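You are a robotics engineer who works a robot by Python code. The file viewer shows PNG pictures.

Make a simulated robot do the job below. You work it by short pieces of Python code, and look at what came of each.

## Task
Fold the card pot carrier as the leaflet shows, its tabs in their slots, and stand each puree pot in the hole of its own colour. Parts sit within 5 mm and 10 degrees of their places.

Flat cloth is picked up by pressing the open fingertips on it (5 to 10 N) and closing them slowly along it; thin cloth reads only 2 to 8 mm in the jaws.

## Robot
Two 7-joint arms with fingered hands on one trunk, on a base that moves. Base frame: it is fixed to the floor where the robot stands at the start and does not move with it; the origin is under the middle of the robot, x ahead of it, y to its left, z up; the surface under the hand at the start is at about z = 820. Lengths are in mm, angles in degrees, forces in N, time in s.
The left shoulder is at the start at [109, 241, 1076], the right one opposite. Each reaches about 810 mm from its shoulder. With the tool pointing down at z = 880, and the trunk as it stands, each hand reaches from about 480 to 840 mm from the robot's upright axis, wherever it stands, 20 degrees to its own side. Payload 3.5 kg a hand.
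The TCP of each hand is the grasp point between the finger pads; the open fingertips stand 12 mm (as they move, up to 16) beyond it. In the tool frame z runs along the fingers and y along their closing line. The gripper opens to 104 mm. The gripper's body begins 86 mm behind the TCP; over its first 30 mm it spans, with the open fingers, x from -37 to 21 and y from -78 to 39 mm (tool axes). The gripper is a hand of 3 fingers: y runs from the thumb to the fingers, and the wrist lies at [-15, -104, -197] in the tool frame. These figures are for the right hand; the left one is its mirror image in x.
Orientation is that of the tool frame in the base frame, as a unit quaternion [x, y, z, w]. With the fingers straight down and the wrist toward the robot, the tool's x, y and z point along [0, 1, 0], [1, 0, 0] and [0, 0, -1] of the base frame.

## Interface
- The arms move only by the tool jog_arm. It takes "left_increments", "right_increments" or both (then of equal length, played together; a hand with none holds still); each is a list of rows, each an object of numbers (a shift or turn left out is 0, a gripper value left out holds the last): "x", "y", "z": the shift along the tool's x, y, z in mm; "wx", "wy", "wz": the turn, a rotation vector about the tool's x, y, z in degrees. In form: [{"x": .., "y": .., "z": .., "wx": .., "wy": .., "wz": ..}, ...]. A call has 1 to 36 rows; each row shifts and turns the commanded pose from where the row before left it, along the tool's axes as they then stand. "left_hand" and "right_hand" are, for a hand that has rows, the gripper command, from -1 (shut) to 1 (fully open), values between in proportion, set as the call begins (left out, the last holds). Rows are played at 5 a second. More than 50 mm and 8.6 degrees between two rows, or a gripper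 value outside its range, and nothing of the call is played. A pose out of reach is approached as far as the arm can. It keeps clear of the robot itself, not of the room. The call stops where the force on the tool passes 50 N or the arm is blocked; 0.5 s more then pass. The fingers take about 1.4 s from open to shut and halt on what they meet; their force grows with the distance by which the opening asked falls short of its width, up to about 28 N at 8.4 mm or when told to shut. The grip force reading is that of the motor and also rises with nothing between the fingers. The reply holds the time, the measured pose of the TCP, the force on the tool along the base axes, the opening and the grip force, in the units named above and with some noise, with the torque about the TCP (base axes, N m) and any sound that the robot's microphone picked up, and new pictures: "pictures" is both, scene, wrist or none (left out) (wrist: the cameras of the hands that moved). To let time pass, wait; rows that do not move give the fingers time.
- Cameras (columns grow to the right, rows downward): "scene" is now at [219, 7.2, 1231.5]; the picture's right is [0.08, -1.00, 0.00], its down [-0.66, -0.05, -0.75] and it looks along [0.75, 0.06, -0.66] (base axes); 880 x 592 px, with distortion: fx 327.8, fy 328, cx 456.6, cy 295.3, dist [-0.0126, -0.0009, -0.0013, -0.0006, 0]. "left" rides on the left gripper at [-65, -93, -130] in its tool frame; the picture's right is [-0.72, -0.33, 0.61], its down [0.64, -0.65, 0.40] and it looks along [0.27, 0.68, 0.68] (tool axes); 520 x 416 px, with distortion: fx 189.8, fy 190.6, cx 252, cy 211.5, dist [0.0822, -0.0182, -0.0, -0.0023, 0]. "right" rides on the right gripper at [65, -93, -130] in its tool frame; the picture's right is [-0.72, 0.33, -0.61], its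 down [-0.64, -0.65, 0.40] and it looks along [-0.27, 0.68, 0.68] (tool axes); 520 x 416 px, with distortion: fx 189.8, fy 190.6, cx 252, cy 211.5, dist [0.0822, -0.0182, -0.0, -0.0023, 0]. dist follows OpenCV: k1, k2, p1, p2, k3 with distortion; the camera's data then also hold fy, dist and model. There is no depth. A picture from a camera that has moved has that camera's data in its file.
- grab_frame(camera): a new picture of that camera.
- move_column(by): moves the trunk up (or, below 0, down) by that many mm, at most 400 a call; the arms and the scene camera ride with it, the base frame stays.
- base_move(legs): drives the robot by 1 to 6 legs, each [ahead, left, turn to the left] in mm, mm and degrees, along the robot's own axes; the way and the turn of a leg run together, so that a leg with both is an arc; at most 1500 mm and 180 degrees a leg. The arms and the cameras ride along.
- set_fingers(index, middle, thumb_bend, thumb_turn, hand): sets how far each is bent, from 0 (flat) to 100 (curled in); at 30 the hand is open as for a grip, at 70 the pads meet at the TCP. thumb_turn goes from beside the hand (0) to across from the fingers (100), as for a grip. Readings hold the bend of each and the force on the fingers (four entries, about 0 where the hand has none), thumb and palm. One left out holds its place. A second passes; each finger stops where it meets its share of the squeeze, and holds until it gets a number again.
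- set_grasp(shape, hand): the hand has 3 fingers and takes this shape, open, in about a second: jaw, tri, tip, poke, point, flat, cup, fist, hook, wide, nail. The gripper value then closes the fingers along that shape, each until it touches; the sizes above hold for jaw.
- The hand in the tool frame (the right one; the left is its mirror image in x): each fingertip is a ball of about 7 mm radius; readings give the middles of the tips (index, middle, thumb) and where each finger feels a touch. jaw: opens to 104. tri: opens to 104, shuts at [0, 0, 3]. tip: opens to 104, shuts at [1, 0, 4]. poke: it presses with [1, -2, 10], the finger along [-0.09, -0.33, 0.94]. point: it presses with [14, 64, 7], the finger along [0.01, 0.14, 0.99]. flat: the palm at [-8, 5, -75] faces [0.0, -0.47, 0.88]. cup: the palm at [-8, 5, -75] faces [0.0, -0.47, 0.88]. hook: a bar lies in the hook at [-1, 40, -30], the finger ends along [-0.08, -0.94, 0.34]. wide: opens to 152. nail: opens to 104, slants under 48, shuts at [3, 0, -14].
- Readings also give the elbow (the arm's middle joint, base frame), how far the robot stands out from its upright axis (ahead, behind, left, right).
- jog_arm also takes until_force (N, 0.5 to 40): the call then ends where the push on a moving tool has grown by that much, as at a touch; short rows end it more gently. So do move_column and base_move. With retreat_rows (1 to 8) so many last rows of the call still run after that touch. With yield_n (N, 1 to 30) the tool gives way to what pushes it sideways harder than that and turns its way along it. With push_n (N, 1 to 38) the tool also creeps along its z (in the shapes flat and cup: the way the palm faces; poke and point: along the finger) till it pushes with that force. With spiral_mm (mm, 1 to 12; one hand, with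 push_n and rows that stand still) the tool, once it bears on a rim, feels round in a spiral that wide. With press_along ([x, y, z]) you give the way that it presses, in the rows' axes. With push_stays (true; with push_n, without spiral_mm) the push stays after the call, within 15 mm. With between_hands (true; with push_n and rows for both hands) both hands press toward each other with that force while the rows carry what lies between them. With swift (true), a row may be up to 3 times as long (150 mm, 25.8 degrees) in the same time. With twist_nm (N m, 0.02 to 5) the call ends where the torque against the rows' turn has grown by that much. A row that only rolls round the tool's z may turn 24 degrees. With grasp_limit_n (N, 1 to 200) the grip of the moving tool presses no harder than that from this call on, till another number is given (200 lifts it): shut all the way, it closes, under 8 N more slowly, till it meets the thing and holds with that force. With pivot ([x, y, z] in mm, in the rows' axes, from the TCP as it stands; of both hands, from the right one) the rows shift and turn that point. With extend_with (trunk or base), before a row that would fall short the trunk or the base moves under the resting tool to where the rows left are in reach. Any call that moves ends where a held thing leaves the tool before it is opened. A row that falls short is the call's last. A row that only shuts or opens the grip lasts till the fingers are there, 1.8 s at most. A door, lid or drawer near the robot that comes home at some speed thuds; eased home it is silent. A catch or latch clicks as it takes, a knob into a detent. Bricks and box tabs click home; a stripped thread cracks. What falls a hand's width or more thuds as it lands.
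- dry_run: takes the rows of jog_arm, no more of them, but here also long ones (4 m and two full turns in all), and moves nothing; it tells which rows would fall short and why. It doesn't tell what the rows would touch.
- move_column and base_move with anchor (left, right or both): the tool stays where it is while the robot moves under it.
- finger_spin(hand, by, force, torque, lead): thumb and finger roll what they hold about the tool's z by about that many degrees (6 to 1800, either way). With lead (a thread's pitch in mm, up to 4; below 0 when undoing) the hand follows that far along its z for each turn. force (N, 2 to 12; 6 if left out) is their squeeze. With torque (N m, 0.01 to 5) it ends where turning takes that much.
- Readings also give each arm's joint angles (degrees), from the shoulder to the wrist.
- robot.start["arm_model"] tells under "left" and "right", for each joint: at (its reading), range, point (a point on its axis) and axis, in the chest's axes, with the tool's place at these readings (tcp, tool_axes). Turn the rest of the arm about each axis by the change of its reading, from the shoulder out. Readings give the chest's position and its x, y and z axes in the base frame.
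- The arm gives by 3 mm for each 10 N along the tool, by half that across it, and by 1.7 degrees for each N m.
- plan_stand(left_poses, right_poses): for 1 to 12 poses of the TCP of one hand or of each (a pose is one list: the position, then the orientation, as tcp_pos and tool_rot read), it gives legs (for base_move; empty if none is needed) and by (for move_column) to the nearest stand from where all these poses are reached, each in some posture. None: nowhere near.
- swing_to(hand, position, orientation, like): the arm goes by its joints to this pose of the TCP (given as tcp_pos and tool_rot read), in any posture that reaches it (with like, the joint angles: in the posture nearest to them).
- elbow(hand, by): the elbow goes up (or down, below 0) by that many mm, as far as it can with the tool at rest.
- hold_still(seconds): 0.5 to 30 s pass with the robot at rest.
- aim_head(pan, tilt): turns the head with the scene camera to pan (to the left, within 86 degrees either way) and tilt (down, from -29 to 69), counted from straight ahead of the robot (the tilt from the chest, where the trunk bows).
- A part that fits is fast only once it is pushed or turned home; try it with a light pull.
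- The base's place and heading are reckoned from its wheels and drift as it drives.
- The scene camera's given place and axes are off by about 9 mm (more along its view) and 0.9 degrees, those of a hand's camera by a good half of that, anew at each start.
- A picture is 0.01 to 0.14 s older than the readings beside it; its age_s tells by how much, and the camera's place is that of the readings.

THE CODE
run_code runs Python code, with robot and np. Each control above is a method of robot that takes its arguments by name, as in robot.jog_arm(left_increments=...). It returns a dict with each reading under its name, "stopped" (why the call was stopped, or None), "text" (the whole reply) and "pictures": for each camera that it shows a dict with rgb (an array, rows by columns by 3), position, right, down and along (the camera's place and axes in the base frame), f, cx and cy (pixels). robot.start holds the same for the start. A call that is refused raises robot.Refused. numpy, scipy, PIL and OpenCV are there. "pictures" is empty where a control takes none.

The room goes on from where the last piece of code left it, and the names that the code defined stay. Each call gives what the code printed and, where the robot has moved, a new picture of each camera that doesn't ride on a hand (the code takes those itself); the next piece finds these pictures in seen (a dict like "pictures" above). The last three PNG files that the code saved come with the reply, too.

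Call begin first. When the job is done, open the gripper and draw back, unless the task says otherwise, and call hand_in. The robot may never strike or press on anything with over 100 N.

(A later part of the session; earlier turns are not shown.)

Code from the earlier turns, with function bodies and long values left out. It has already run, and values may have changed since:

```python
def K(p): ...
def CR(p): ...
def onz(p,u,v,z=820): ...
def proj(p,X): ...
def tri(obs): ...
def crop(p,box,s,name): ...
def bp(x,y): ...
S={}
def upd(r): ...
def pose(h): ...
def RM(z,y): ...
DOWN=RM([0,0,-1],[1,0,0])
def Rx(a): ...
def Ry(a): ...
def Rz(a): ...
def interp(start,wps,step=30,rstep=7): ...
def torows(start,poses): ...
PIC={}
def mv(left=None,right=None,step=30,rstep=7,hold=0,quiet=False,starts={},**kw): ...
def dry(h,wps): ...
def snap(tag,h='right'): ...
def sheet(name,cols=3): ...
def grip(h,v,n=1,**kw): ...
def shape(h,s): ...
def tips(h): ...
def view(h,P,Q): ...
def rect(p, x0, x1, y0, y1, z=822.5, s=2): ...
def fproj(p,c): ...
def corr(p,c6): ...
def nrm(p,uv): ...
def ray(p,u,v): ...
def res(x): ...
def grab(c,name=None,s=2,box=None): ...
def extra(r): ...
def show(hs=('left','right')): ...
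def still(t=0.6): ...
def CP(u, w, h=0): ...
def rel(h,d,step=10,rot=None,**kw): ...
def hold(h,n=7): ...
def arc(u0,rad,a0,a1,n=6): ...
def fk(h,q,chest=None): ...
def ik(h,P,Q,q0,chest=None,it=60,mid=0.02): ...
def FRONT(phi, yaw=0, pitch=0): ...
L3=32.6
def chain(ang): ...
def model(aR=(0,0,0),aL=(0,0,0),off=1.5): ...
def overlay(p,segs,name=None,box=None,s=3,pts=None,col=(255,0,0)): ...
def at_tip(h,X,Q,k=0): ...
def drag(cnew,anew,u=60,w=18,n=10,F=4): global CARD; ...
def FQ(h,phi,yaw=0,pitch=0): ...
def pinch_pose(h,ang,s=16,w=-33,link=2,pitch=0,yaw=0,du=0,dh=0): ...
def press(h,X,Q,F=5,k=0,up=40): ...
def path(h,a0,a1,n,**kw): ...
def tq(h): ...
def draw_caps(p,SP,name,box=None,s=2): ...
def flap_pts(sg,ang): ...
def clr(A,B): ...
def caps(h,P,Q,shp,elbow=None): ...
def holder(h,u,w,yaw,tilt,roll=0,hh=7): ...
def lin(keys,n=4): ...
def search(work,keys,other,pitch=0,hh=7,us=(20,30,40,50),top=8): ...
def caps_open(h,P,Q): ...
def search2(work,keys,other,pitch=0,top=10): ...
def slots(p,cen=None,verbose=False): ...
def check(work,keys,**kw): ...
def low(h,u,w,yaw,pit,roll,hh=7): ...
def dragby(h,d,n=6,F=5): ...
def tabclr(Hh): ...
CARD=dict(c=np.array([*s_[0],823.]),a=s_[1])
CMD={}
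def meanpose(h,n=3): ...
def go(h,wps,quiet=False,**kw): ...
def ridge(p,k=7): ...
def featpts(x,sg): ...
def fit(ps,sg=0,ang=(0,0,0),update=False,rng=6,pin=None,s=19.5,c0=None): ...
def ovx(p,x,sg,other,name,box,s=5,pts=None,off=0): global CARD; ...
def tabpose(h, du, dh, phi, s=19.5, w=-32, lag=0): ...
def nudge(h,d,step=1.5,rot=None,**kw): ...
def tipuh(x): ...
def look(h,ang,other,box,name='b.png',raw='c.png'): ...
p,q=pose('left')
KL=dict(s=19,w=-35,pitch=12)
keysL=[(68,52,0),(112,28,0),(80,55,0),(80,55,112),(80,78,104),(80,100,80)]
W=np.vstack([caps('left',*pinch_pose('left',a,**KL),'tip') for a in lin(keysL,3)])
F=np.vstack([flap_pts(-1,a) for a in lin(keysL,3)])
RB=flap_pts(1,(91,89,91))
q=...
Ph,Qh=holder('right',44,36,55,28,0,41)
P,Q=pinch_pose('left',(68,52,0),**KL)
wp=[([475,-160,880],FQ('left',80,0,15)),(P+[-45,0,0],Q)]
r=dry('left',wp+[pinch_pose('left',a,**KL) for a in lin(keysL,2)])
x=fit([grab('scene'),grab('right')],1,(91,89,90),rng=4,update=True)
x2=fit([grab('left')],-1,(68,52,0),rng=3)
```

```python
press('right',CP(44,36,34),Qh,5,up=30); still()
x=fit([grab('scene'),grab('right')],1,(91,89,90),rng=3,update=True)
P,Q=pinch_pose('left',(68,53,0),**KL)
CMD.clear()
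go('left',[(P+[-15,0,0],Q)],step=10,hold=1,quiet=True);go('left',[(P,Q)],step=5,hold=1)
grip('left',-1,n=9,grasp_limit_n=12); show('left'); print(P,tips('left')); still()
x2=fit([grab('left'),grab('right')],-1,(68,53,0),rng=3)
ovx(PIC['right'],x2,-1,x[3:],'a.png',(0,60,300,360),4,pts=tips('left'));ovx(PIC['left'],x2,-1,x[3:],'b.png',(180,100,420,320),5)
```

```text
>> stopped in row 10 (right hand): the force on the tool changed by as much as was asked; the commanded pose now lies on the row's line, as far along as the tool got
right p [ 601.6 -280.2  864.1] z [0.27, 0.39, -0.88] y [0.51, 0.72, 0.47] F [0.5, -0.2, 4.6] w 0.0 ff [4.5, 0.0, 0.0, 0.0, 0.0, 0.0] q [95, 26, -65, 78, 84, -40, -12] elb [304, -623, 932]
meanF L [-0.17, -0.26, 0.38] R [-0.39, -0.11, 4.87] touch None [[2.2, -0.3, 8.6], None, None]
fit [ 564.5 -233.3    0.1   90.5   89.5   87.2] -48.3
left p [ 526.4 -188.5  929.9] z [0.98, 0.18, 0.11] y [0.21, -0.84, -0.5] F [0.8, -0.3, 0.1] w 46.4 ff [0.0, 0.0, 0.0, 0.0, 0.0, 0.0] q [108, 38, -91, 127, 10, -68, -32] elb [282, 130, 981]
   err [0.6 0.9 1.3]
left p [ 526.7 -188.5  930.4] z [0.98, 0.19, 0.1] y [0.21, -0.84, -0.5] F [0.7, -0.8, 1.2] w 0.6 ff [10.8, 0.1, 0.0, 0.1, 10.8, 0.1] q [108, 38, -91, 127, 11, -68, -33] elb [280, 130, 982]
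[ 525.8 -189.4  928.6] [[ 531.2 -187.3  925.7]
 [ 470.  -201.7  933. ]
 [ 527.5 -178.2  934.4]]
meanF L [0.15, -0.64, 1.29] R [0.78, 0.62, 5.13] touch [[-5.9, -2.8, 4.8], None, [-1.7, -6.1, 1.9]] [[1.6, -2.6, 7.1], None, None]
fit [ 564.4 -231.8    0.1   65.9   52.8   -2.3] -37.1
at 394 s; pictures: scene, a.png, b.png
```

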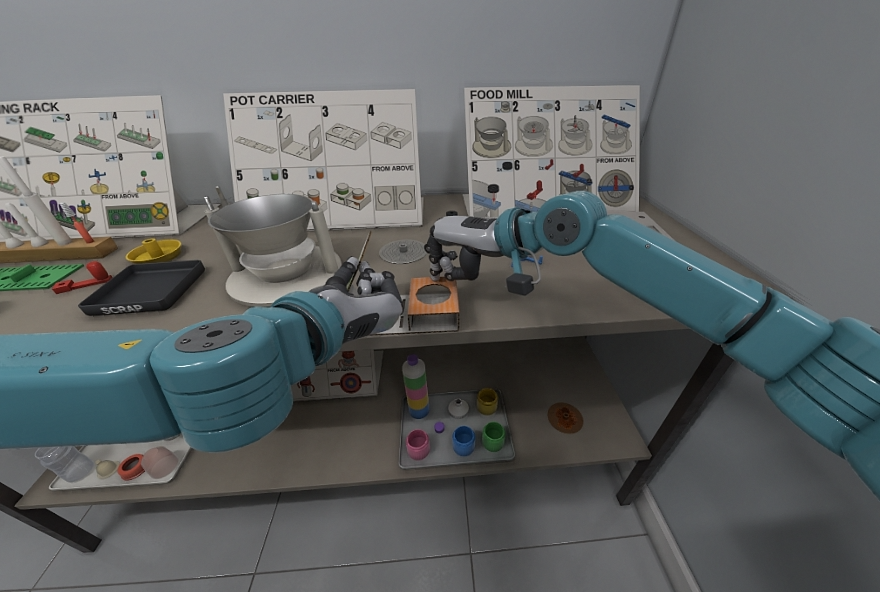

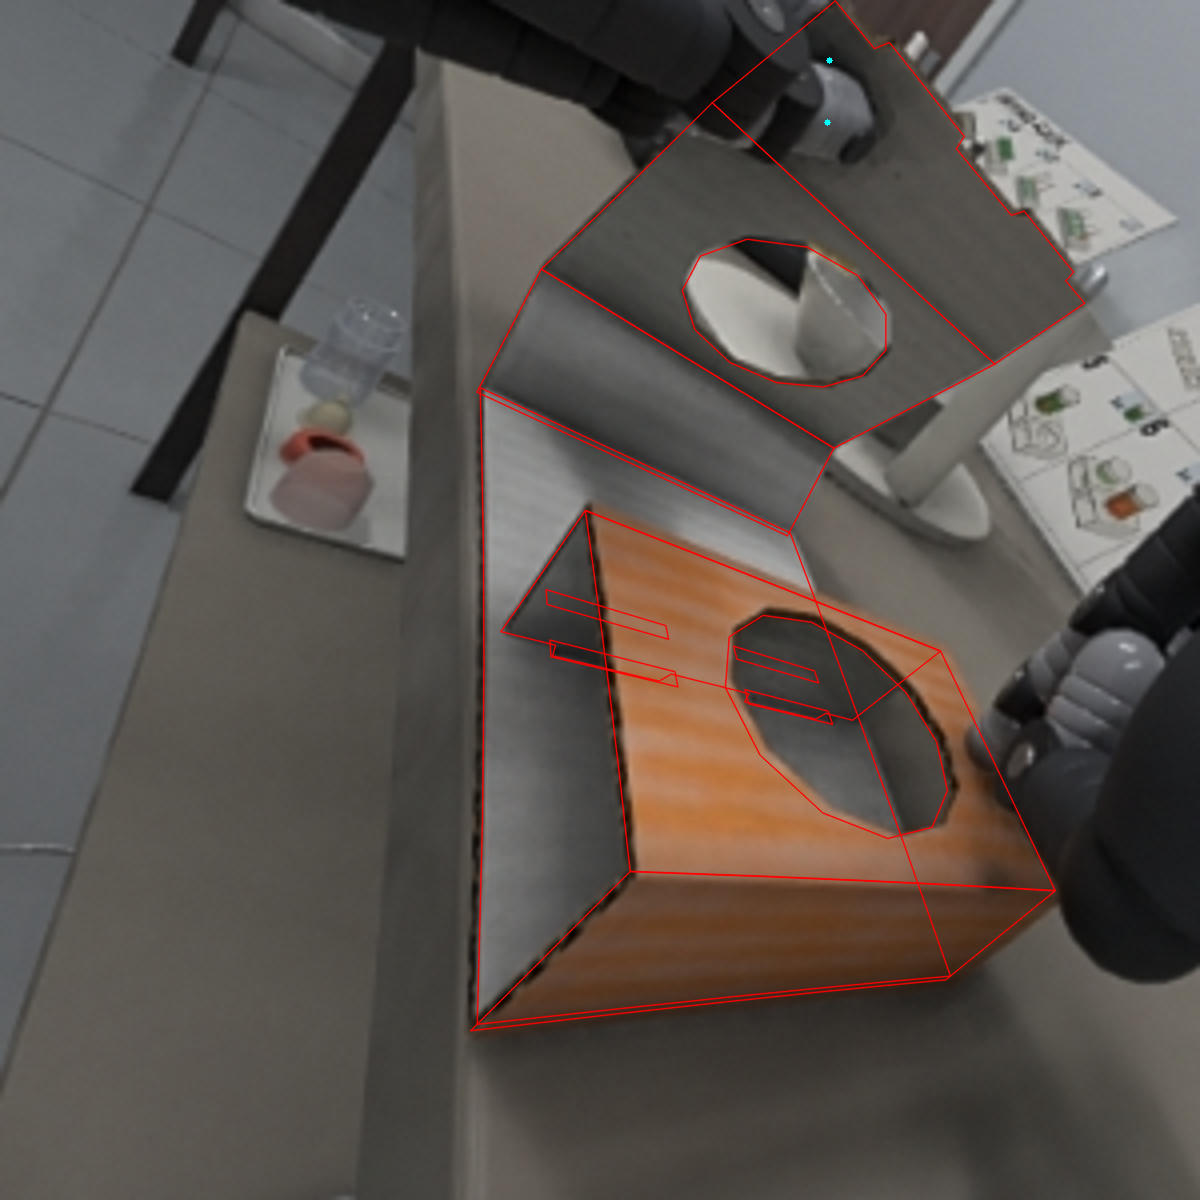

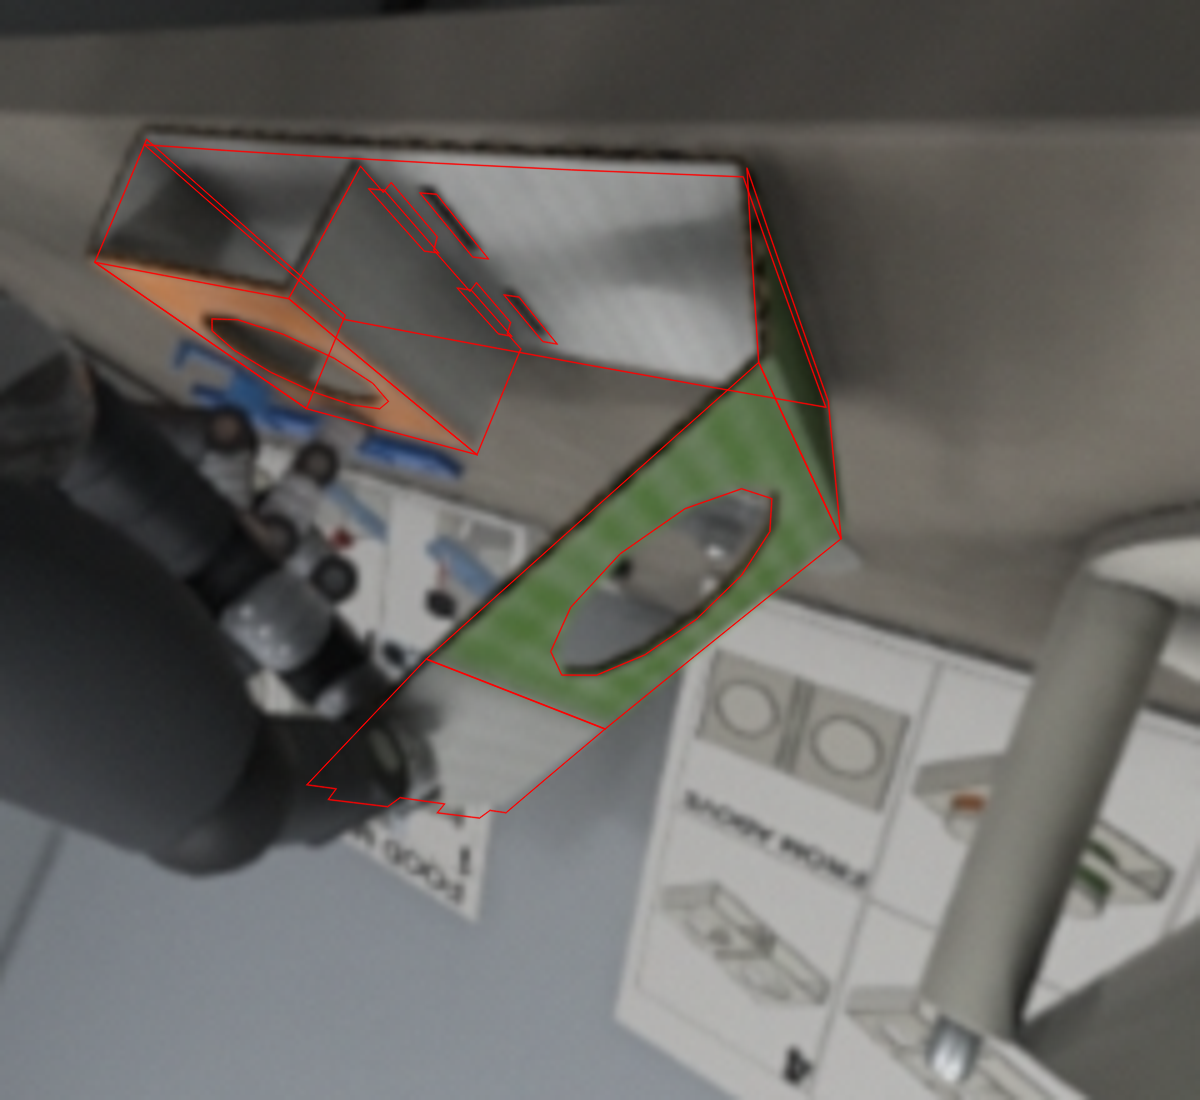

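```python
CARD['c'][1]=-232.6
OFF={'left':np.array(S['left_fingertips'])[[0,2]].mean(0)};print(OFF)
def pinch_pose(h,ang,s=16,w=-33,link=2,pitch=0,yaw=0,du=0,dh=0,lag=0):
    sg=1 if h=='right' else -1
    pts=chain(ang);phi=sum(ang[:link+1]);q=pts[link]+s*np.array([np.cos(np.radians(phi)),np.sin(np.radians(phi))])
    Q=FQ(h,phi+lag,yaw,pitch)
    return CP(sg*(q[0]+du),w,q[1]+dh)-Q.apply(OFF.get(h,[0,0,3.7])),Q
KL=dict(s=18.4,w=-35,pitch=12)
keysL=[(66,53,0),(113,30,0),(80,56,0),(80,56,114)]
check('left',keysL,**KL)
go('left',path('left',(66,53,0),(113,30,0),10,**KL)); still()
x2=fit([grab('left'),grab('right')],-1,(110,30,0),rng=3,pin='left',s=18.4)
ovx(PIC['right'],x2,-1,(91,89,89),'a.png',(0,60,300,360),4,pts=tips('left'))
```

```text
{'left': array([-3.4, -5.1,  3.7])}
[([66, 53, 0], 79, 73), ([82, 45, 0], 69, 53), ([97, 38, 0], 61, 34), ([113, 30, 0], 55, 15), ([102, 39, 0], 58, 24), ([91, 47, 0], 62, 33), ([80, 56, 0], 67, 43), ([80, 56, 38], 70, 31), ([80, 56, 76], 74, 39), ([80, 56, 114], 83, 56)]
left p [ 528.2 -242.7  904.5] z [0.98, 0.13, 0.17] y [0.21, -0.59, -0.78] F [-0.8, 1.6, -0.6] w 1.2 ff [10.5, 0.0, 0.0, 0.0, 11.0, 0.1] q [113, 22, -99, 119, 17, -79, -46] elb [317, 58, 1000]
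   err [1.2 2.3 1.2]
meanF L [-0.96, 1.17, 0.0] R [0.3, -1.65, 4.22] touch [[-2.3, -1.8, 3.4], None, [-1.3, -6.6, 1.0]] [[2.4, 1.6, 9.3], None, None]
fit [ 563.8 -233.     1.2  113.2   31.1   -5.7] -27.3
at 397 s; pictures: scene, a.png
```

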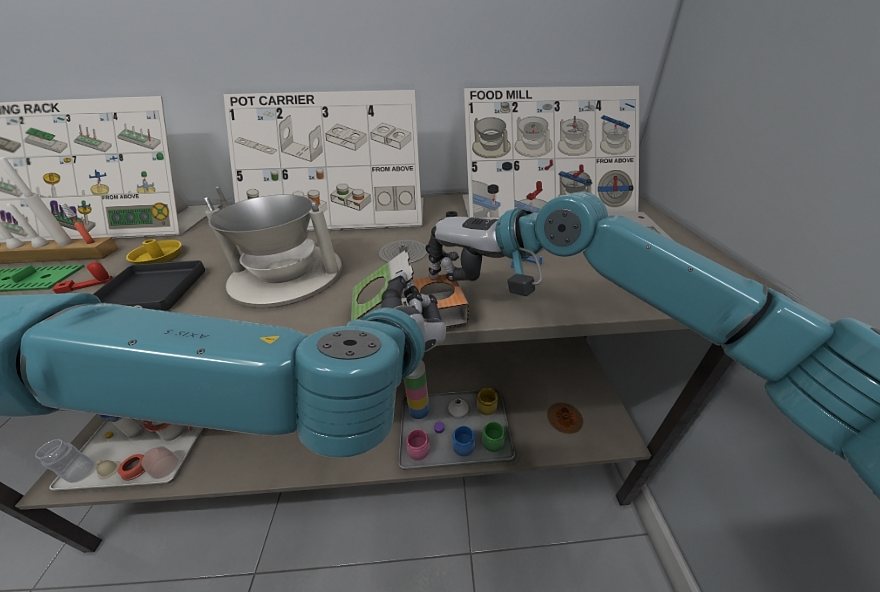

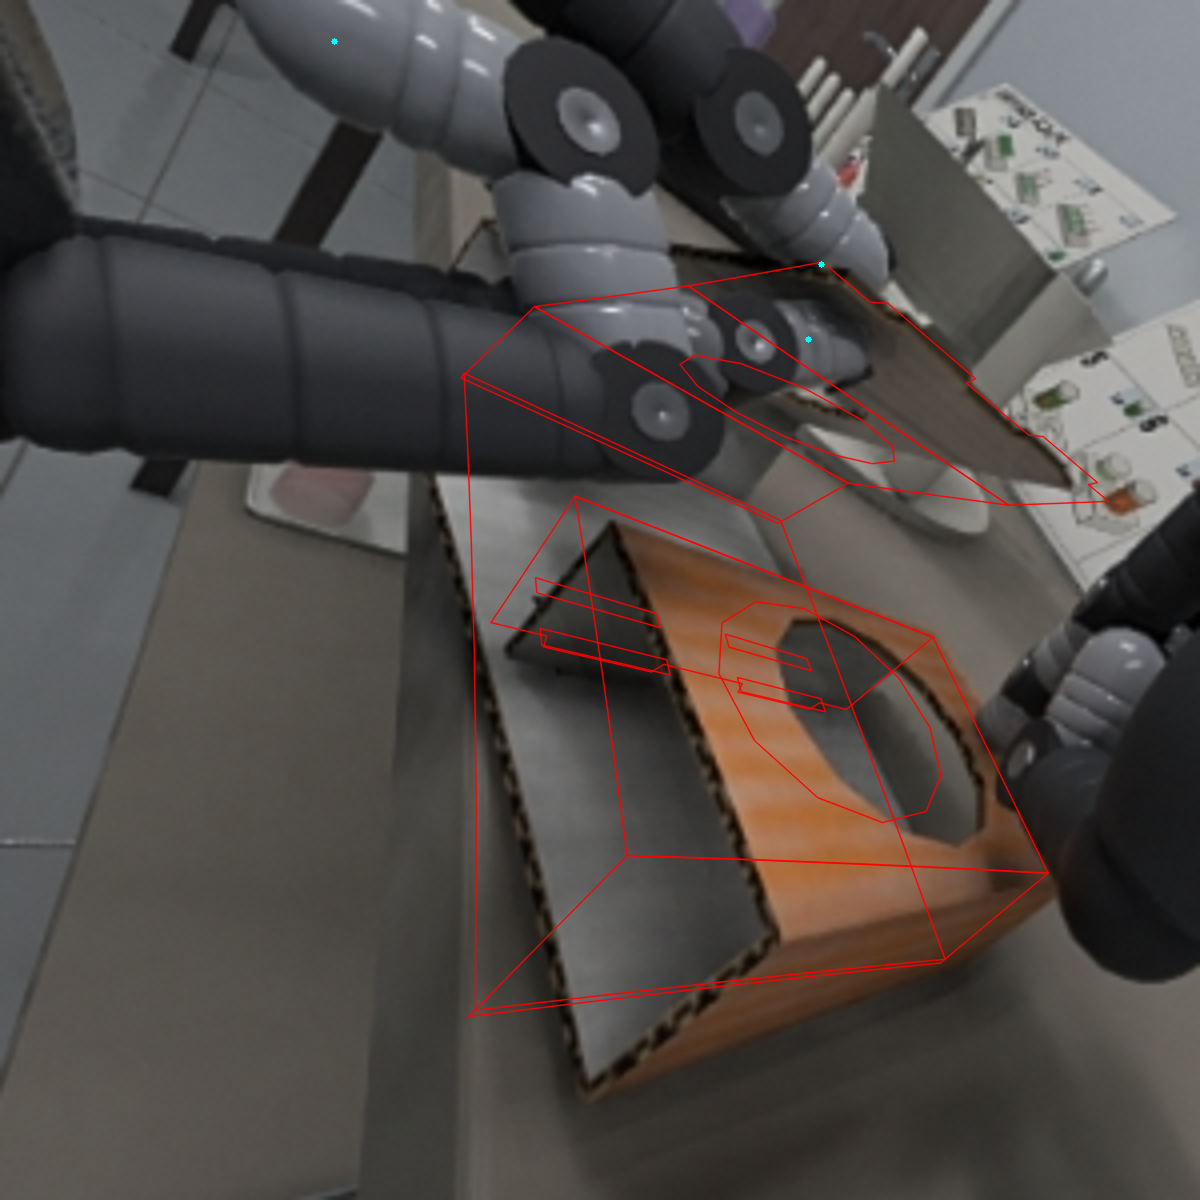

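```python
OTHER=(90.5,89.5,89)
_featpts=featpts
def featpts(x,sg):
    P=_featpts(x,sg)
    if OTHER is None: return P
    y=np.array(x,float).copy();y[3:]=OTHER
    return np.vstack([P,_featpts(y,-sg)[70:]])
CARD['a']=9.;CARD['c'][:2]=[566,-238]
grab('scene')
x2=fit([PIC['right']],-1,(105,30,0),rng=4,pin='left',s=18.4)
x3=fit([PIC['left']],-1,(105,30,0),rng=4,pin='left',s=18.4)
ovx(PIC['right'],x2,-1,OTHER,'a.png',(0,60,300,360),4,pts=tips('left'));ovx(PIC['left'],x3,-1,OTHER,'b.png',(180,100,420,320),5)
print(tips('right'),tips('left'))
```

```text
fit [ 564.  -236.    10.2   95.4   47.1    5.2] -20.7
fit [ 562.5 -243.9    6.7   80.7   64.9   -1.1] -24.7
[[ 604.5 -276.2  863.4]
 [ 594.7 -308.3  903.3]
 [ 584.8 -296.6  899. ]] [[ 530.9 -241.8  902. ]
 [ 471.3 -256.   901.8]
 [ 527.9 -235.4  912. ]]
at 397 s; pictures: a.png, b.png
```

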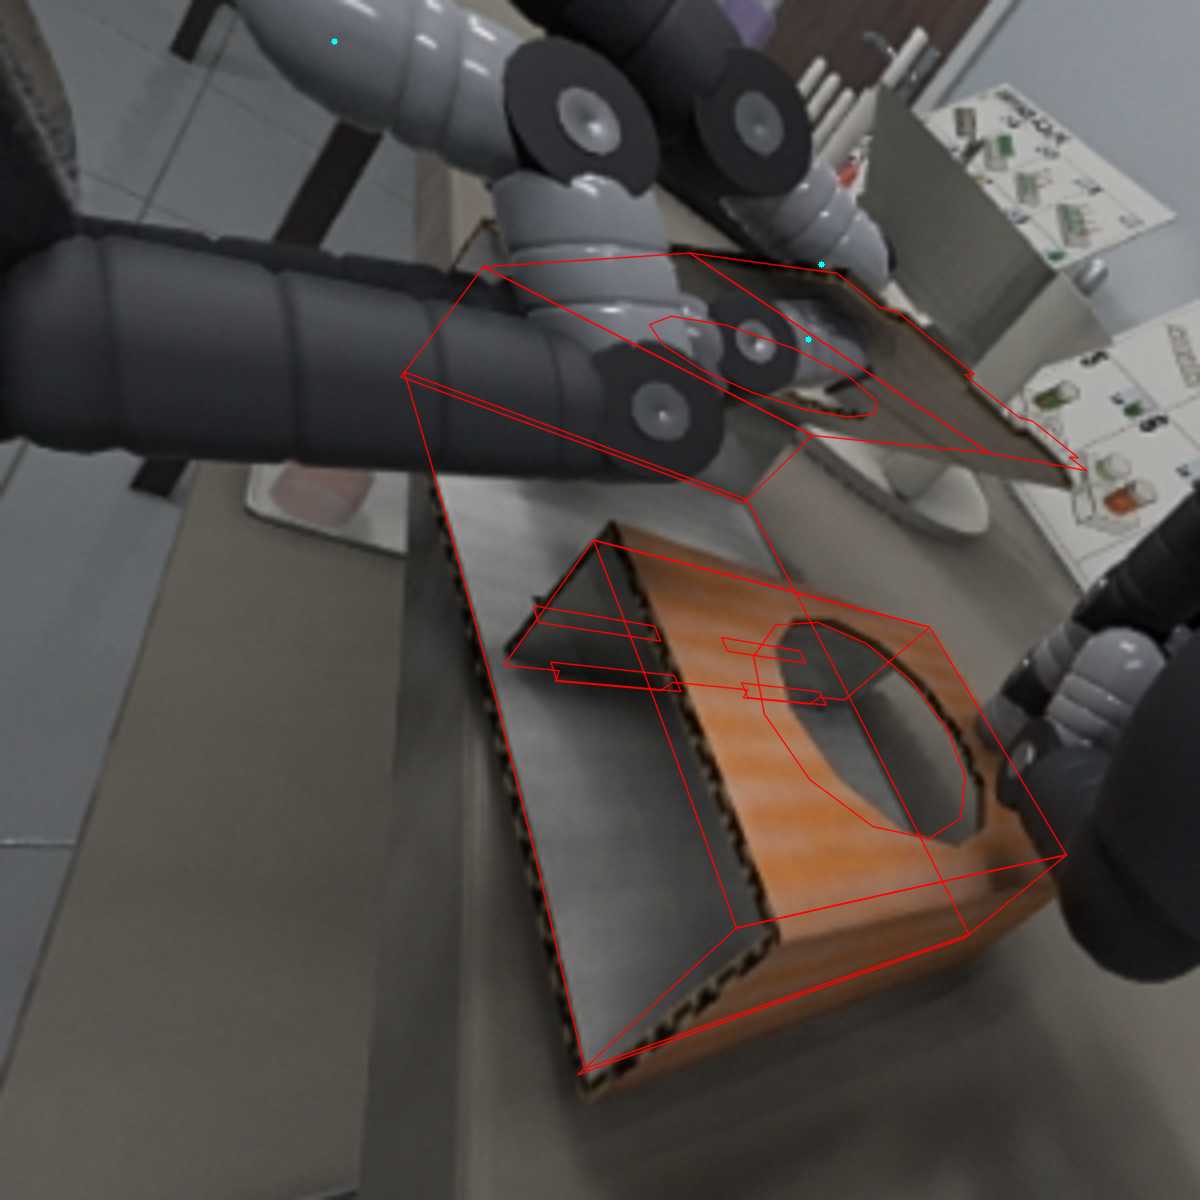

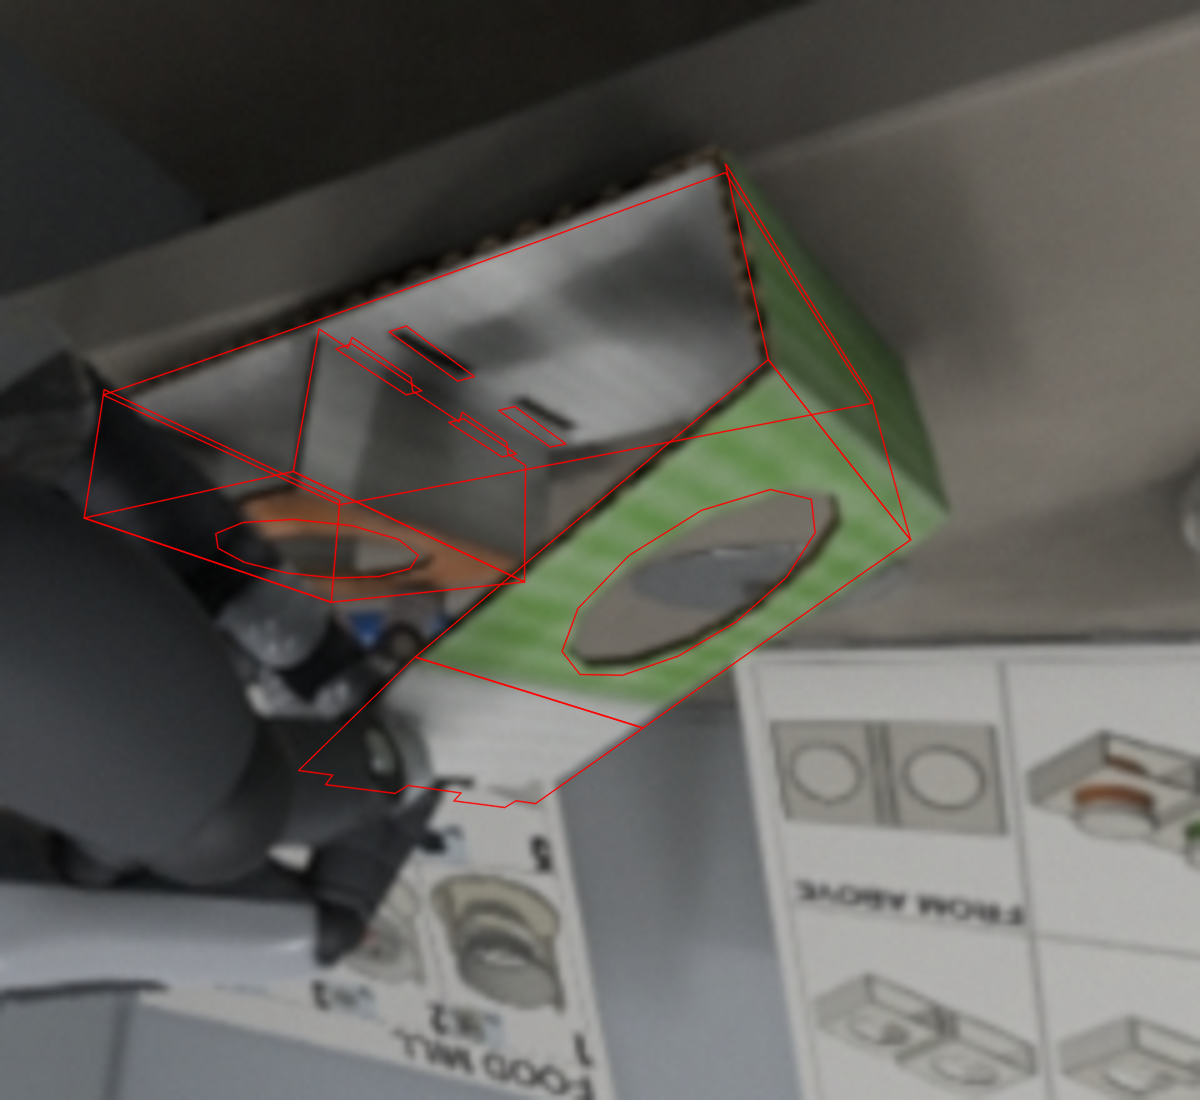

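```python
CARD=dict(c=np.array([564.5,-232.6,823.]),a=0.1)
go('left',path('left',(113,30,0),(72,52,0),10,**KL)); still()
grip('left',-0.1,n=6)
nudge('left',[-45,-6,-4],step=8)
CARD['a']=5
x2=fit([grab('right'),grab('scene')],-1,(68,53,0),rng=4,update=True)
ovx(PIC['right'],x2,-1,OTHER,'a.png',(0,60,300,360),4)
```

```text
left p [ 528.1 -199.3  927.5] z [0.98, 0.18, 0.12] y [0.21, -0.81, -0.55] F [1.5, -1.7, 2.4] w 1.6 ff [10.4, 0.0, 0.0, 0.0, 10.4, 0.0] q [110, 35, -93, 126, 12, -70, -34] elb [291, 120, 983]
   err [1.2 1.3 1.1]
meanF L [0.82, -1.64, 2.55] R [0.17, 1.19, 4.51] touch [[-2.2, -2.3, 4.0], None, [-0.9, -5.2, 0.9]] [[2.3, -0.2, 8.3], None, None]
left p [ 483.3 -207.8  923.5] z [0.98, 0.18, 0.12] y [0.21, -0.81, -0.55] F [0.0, 0.5, 0.1] w 47.6 ff [0.1, 0.0, 0.0, 0.0, 0.0, 0.0] q [109, 34, -92, 135, 10, -80, -32] elb [293, 114, 981]
   err [ 1.4 -1.2  1.1]
fit [ 565.1 -232.3    1.7   73.8   48.8    2.3] -66.7
at 405 s; pictures: scene, a.png
```

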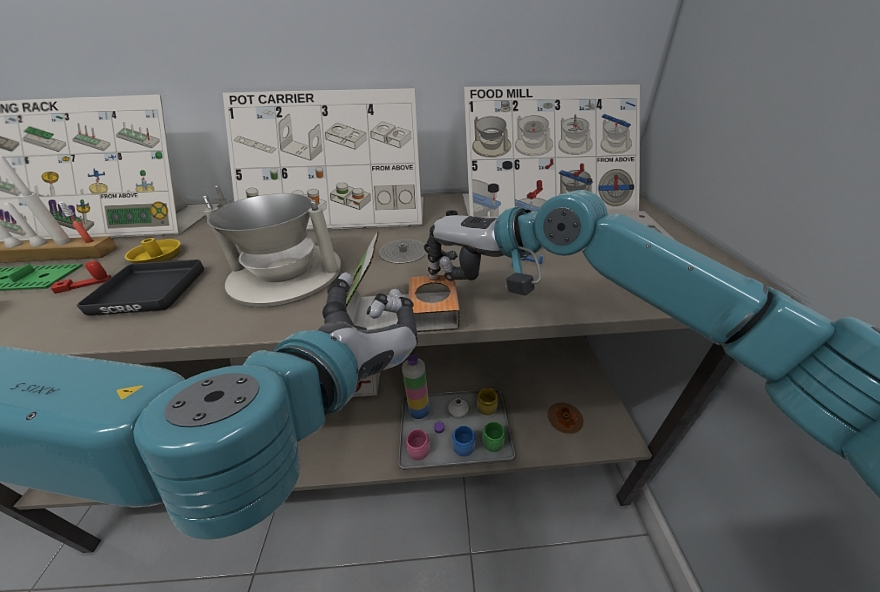

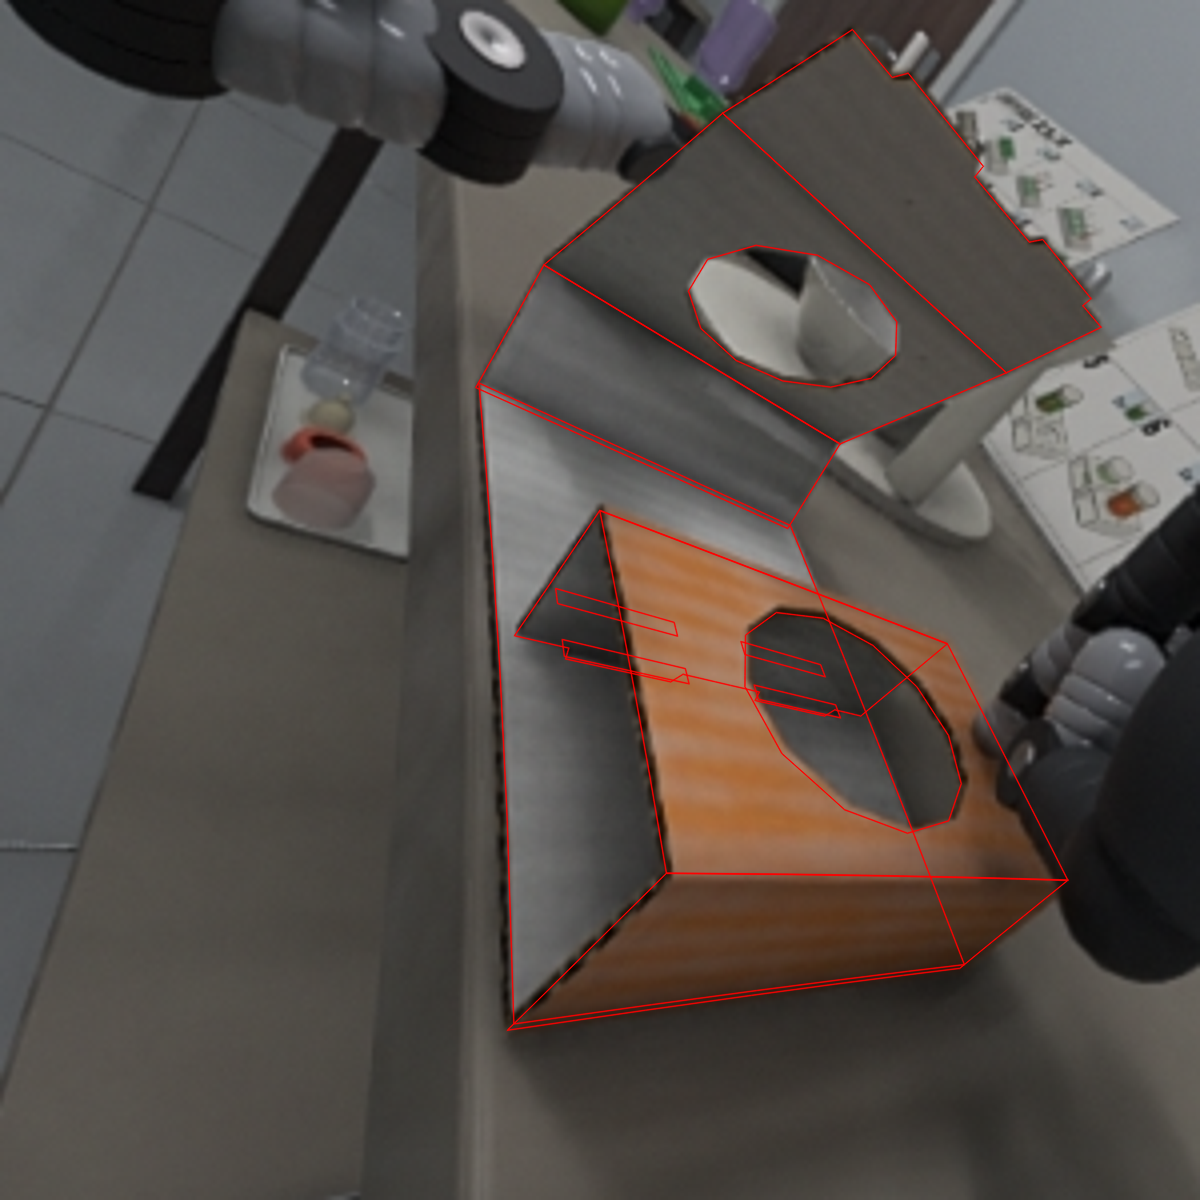

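```python
rel('right',[0,0,15],quiet=True); rel('right',[-10,-30,45],step=15,quiet=True)
shape('right','tip'); grip('right',0.13,n=6); print(S['right_fingertips'],S['right_width'])
def two(u,roll,yaw,hh=41):
    Q=Rz(CARD['a']+yaw)*Rx(roll)*DOWN
    return CP(u,0,hh)-Q.apply(np.array(S['right_fingertips'])[[0,2]].mean(0)),Q
KL=dict(s=19,w=-35,pitch=5);OFF={}
keysL=[(74,49,0),(110,30,0),(80,56,0),(80,56,114),(80,78,104),(82,98,82)]
W=np.vstack([caps('left',*pinch_pose('left',a,**KL),'tip') for a in lin(keysL,3)]);F=np.vstack([flap_pts(-1,a) for a in lin(keysL,3)])
for roll in (15,25,35):
  for yaw in (0,15,25):
    P_,Q_=two(44,roll,yaw);q,e,pts=ik('right',P_,Q_,S['right_joint angles']);Hh=np.vstack([caps_open('right',P_,Q_),caps('right',P_,Q_,'tip',pts[3])])
    print(roll,yaw,clr(Hh[::2],W[::2]),clr(Hh[-1:],W),clr(Hh,F),round(e),np.round(q),np.round(pts[3]),np.round(pts[5]))
```

```text
[[-0.2, 36.4, 4.4], [-8.9, -4.0, -46.7], [-0.5, -36.6, 3.5]] 58.8
15 0 3 41 23 0 [107.  17. -72.  83.  57. -77.  67.] [ 323. -576.  979.] [ 464. -346. 1054.]
15 15 17 38 12 0 [108.  19. -73.  79.  68. -69.  48.] [ 321. -585.  983.] [ 485. -370. 1054.]
15 25 27 45 4 0 [108.  19. -72.  74.  77. -66.  33.] [ 322. -584.  984.] [ 503. -383. 1054.]
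25 0 7 43 33 0 [103.  22. -69.  87.  59. -70.  70.] [ 316. -601.  961.] [ 465. -378. 1040.]
25 15 19 54 20 0 [104.  23. -70.  79.  74. -63.  47.] [ 316. -603.  968.] [ 495. -401. 1040.]
25 25 29 67 12 0 [104.  21. -69.  72.  84. -63.  30.] [ 318. -595.  969.] [ 517. -411. 1040.]
35 0 9 51 40 0 [ 98.  26. -67.  90.  61. -61.  72.] [ 305. -622.  942.] [ 466. -407. 1020.]
35 15 21 72 28 0 [100.  25. -67.  79.  80. -57.  45.] [ 309. -617.  950.] [ 503. -428. 1020.]
35 25 30 88 20 0 [101.  22. -66.  69.  92. -60.  26.] [ 314. -602.  952.] [ 530. -437. 1020.]
at 410 s; pictures: scene
```

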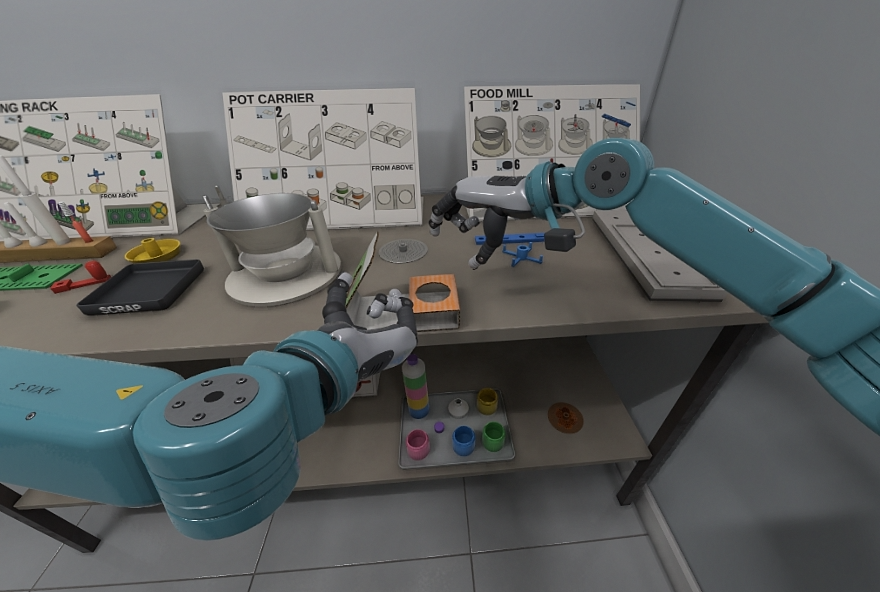

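```python
Ph,Qh=two(44,25,15)
wp=[(Ph+[0,-20,70],Qh),(Ph+[0,0,9],Qh)]
print([clr(caps_open('right',P_,Q_),caps('left',*pose('left'),'tip')) for P_,Q_ in interp(pose('right'),wp,30,10)])
CMD.pop('right',None)
go('right',wp,step=20,hold=1); print(tips('right'))
rel('right',[0,0,-15],step=1.5,until_force=2.5); hold('right',7); still(); print(tips('right'))
x=fit([grab('scene'),grab('right')],-1,(74,49,0),rng=3,update=True)
ovx(PIC['right'],x,-1,OTHER,'a.png',None,2.5,pts=tips('right'))
```

```text
[119, 105, 92, 80, 71, 62, 59, 61]
right p [ 566.3 -276.   878.2] z [-0.12, 0.4, -0.91] y [0.96, 0.28, -0.0] F [-0.1, 0.0, 0.2] w 58.8 ff [0.0, 0.0, 0.0, 0.1, 0.1, 0.0] q [106, 23, -71, 80, 75, -64, 48] elb [317, -604, 974]
   err [-0.6  1.6  1.5]
[[ 600.7 -264.1  874.1]
 [ 570.3 -303.6  916.9]
 [ 530.9 -285.4  874.8]]
>> stopped in row 7 (right hand): the force on the tool changed by as much as was asked; the commanded pose now lies on the row's line, as far along as the tool got
right p [ 565.5 -275.8  869.3] z [-0.12, 0.4, -0.91] y [0.96, 0.28, -0.0] F [0.6, 0.5, 0.8] w 59.0 ff [0.0, 0.1, 0.0, 0.1, 0.6, 0.1] q [106, 23, -72, 80, 75, -62, 48] elb [314, -605, 978]
right p [ 565.5 -277.2  869.3] z [-0.12, 0.4, -0.91] y [0.96, 0.28, 0.0] F [-0.1, -0.5, 8.0] w 59.6 ff [0.6, 0.0, 0.0, 0.0, 7.1, 0.0] q [106, 23, -72, 80, 75, -62, 48] elb [316, -605, 976]
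meanF L [-0.07, 0.07, 0.34] R [0.09, 0.31, 7.88] touch None [[-6.4, 38.6, 11.2], None, [-5.3, -39.8, 11.5]]
[[ 600.7 -265.   865.8]
 [ 569.7 -304.5  908.1]
 [ 529.6 -285.3  867.7]]
fit [ 565.6 -233.8    1.9   70.1   53.2    1.1] -69.9
at 418 s; pictures: scene, a.png
```

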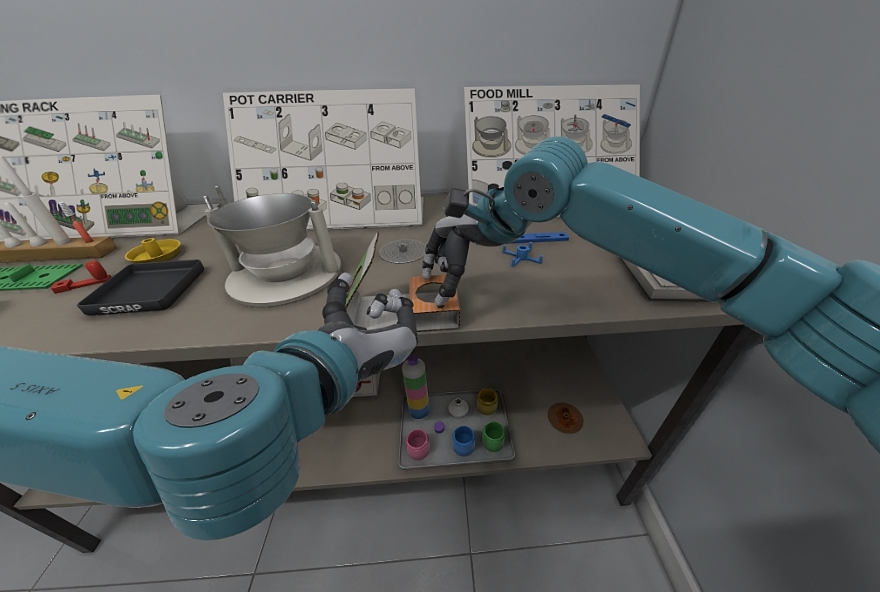

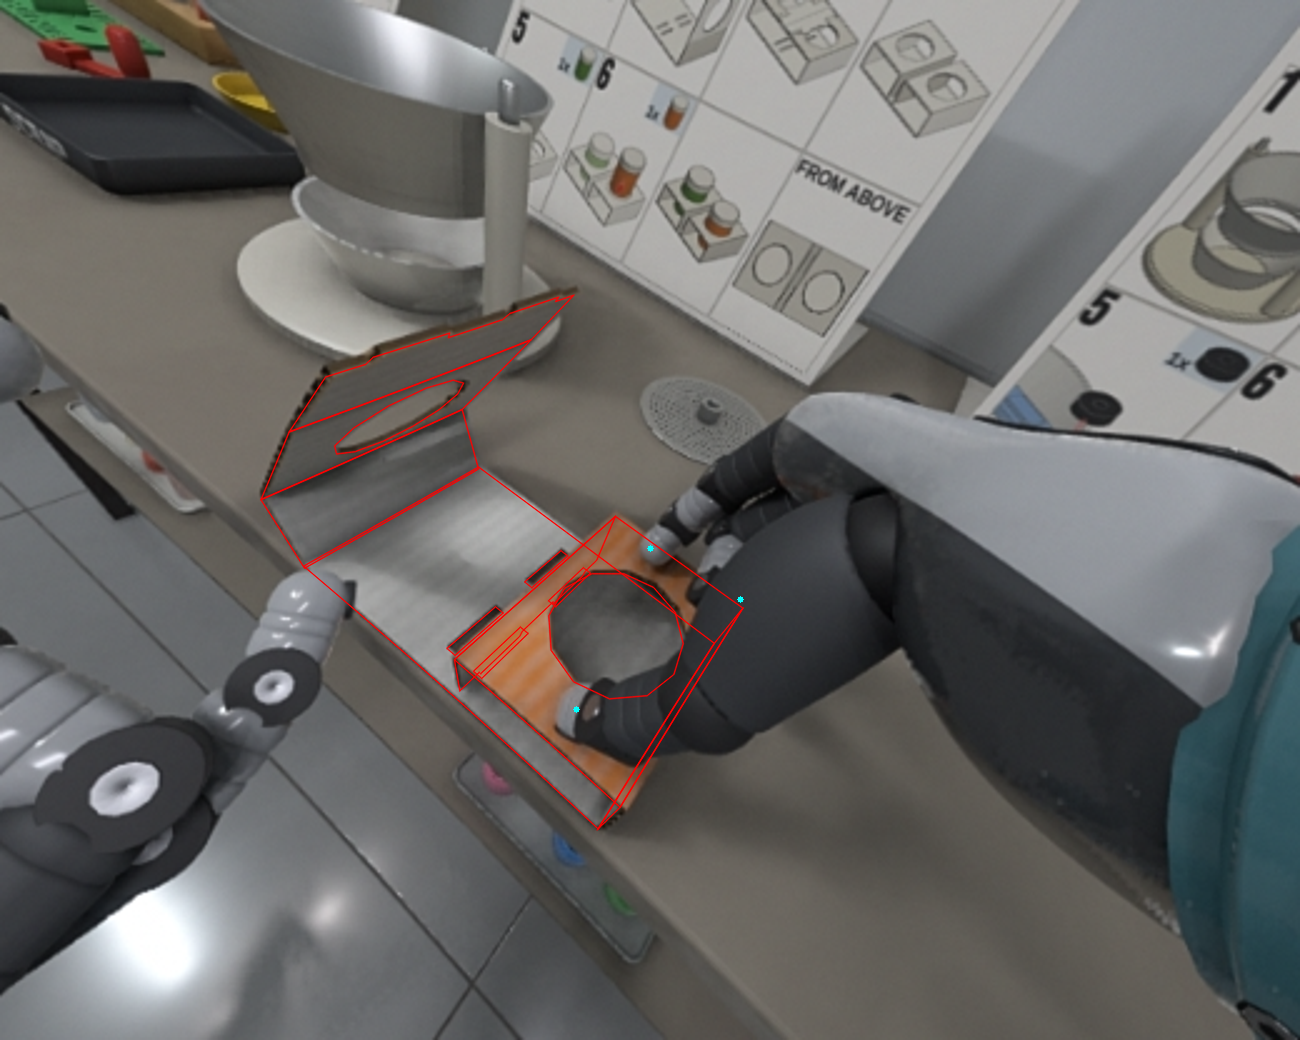

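```python
r=upd(robot.jog_arm(right_increments=[{'wx':-0.5}]*3+[{'z':0.}]*3,push_n=8,press_along=[float(v) for v in pose('right')[1].inv().apply([0,0,-1.])],push_stays=True));extra(r);show('right')
x=fit([grab('scene'),grab('right')],-1,(72,51,0),rng=3,update=True)
a0=tuple(x[3:])
P,Q=pinch_pose('left',a0,**KL)
go('left',[(P+[-40,0,0],Q)],step=10,rstep=4,quiet=True);go('left',[(P+[-15,0,0],Q)],step=10,hold=1,quiet=True);go('left',[(P,Q)],step=5,hold=1)
grip('left',-1,n=9,grasp_limit_n=12); show('left'); still()
OFF={'left':np.array(S['left_fingertips'])[[0,2]].mean(0)};print(OFF)
x=fit([grab('left'),grab('right')],-1,a0,rng=2)
def pinch_sw(h,x):
    sg=1 if h=='right' else -1;T=tips(h)[[0,2]].mean(0);l=Rz(-x[2]).apply(T-[x[0],x[1],823]);pts=chain(x[3:]);d=(pts[3]-pts[2])/L3;e=np.array([-l[1]*sg,l[2]])-pts[2]
    return round(e@d,1),round(l[0],1),round(e[0]*d[1]-e[1]*d[0],1)
print(pinch_sw('left',x))
```

```text
right p [ 566.4 -277.2  869.5] z [-0.1, 0.41, -0.91] y [0.96, 0.27, 0.02] F [0.3, 0.6, 8.9] w 60.1 ff [0.1, 0.0, 0.0, 0.1, 8.9, 0.0] q [106, 24, -72, 81, 74, -61, 50] elb [313, -605, 974]
fit [ 565.6 -233.5    1.9   70.7   52.7    0.7] -71.8
left p [ 526.6 -195.1  926.8] z [0.99, 0.11, 0.05] y [0.12, -0.82, -0.56] F [-0.2, 0.3, 0.5] w 47.6 ff [0.1, 0.1, 0.0, 0.1, 0.1, 0.0] q [110, 39, -90, 127, 20, -64, -39] elb [278, 139, 987]
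   err [ 1.   0.3 -0.4]
left p [ 526.1 -194.6  928.6] z [0.99, 0.11, 0.05] y [0.12, -0.82, -0.56] F [-0.3, -1.0, -0.1] w 1.5 ff [10.4, 0.1, 0.1, 0.0, 10.2, 0.0] q [110, 39, -90, 127, 20, -64, -39] elb [277, 142, 993]
meanF L [-0.32, 0.22, -0.11] R [-0.68, -0.79, 7.73] touch [[-0.7, 0.2, 3.7], None, [0.1, -3.1, 2.3]] [None, None, [-4.1, -39.8, 10.6]]
{'left': array([-0.7, -2.2,  3. ])}
fit [ 564.5 -231.7    2.7   69.8   52.8    0.7] -57.6
(np.float64(20.2), np.float64(-33.8), np.float64(0.9))
at 427 s; pictures: scene
```

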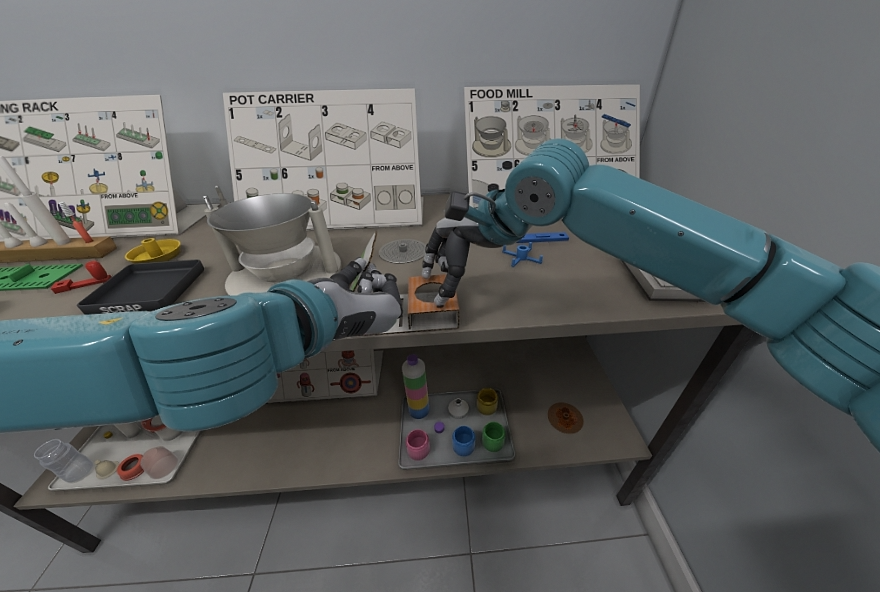

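```python
r=upd(robot.jog_arm(right_increments=[{'wx':0.5}]*6+[{'z':0.}]*3,push_n=8,press_along=[float(v) for v in pose('right')[1].inv().apply([0,0,-1.])],push_stays=True));extra(r);show('right')
CARD=dict(c=np.array([565.2,-232.8,823.]),a=2.1);KL=dict(s=20,w=-34.5,pitch=5)
go('left',path('left',(70,53,0),(92,41,0),6,**KL)); still();show('right')
x=fit([grab('left'),grab('right')],-1,(92,41,0),rng=3,pin='left',s=20)
if abs(x[2]-2.1)<2.5:
    go('left',path('left',(92,41,0),(111,30,0),6,**KL)); still();show('right')
    x=fit([grab('left'),grab('right')],-1,(111,30,0),rng=3,pin='left',s=20)
ovx(PIC['right'],x,-1,OTHER,'a.png',(60,100,340,360),4);ovx(PIC['left'],x,-1,OTHER,'b.png',(180,100,420,320),5)
```

```text
right p [ 565.5 -275.8  869.5] z [-0.14, 0.4, -0.91] y [0.96, 0.29, -0.01] F [-0.7, -1.2, 7.7] w 59.8 ff [8.4, 0.0, 0.0, 0.1, 0.0, 0.0] q [106, 22, -72, 78, 76, -63, 46] elb [317, -601, 976]
left p [ 527.8 -219.7  922.6] z [0.99, 0.11, 0.06] y [0.12, -0.72, -0.68] F [-0.3, 3.1, -1.1] w 1.5 ff [10.5, 0.0, 0.0, 0.0, 10.6, 0.0] q [113, 32, -92, 123, 23, -70, -44] elb [302, 104, 1000]
   err [0.3 1.6 2.8]
meanF L [-0.25, 2.25, 0.01] R [-1.28, -2.5, 8.93] touch [[-0.7, 0.1, 4.0], None, [-1.0, -3.0, 1.7]] [[-5.6, 38.7, 11.1], None, [-6.2, -39.8, 10.9]]
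right p [ 566.  -277.5  871.3] z [-0.14, 0.4, -0.91] y [0.96, 0.29, -0.02] F [0.0, -2.5, 8.8] w 60.1 ff [5.6, 0.0, 0.0, 0.0, 2.1, 0.1] q [106, 22, -72, 78, 76, -63, 46] elb [318, -602, 974]
fit [ 563.9 -233.9    5.    82.2   48.7    5.4] -52.8
at 432 s; pictures: scene, a.png, b.png
```

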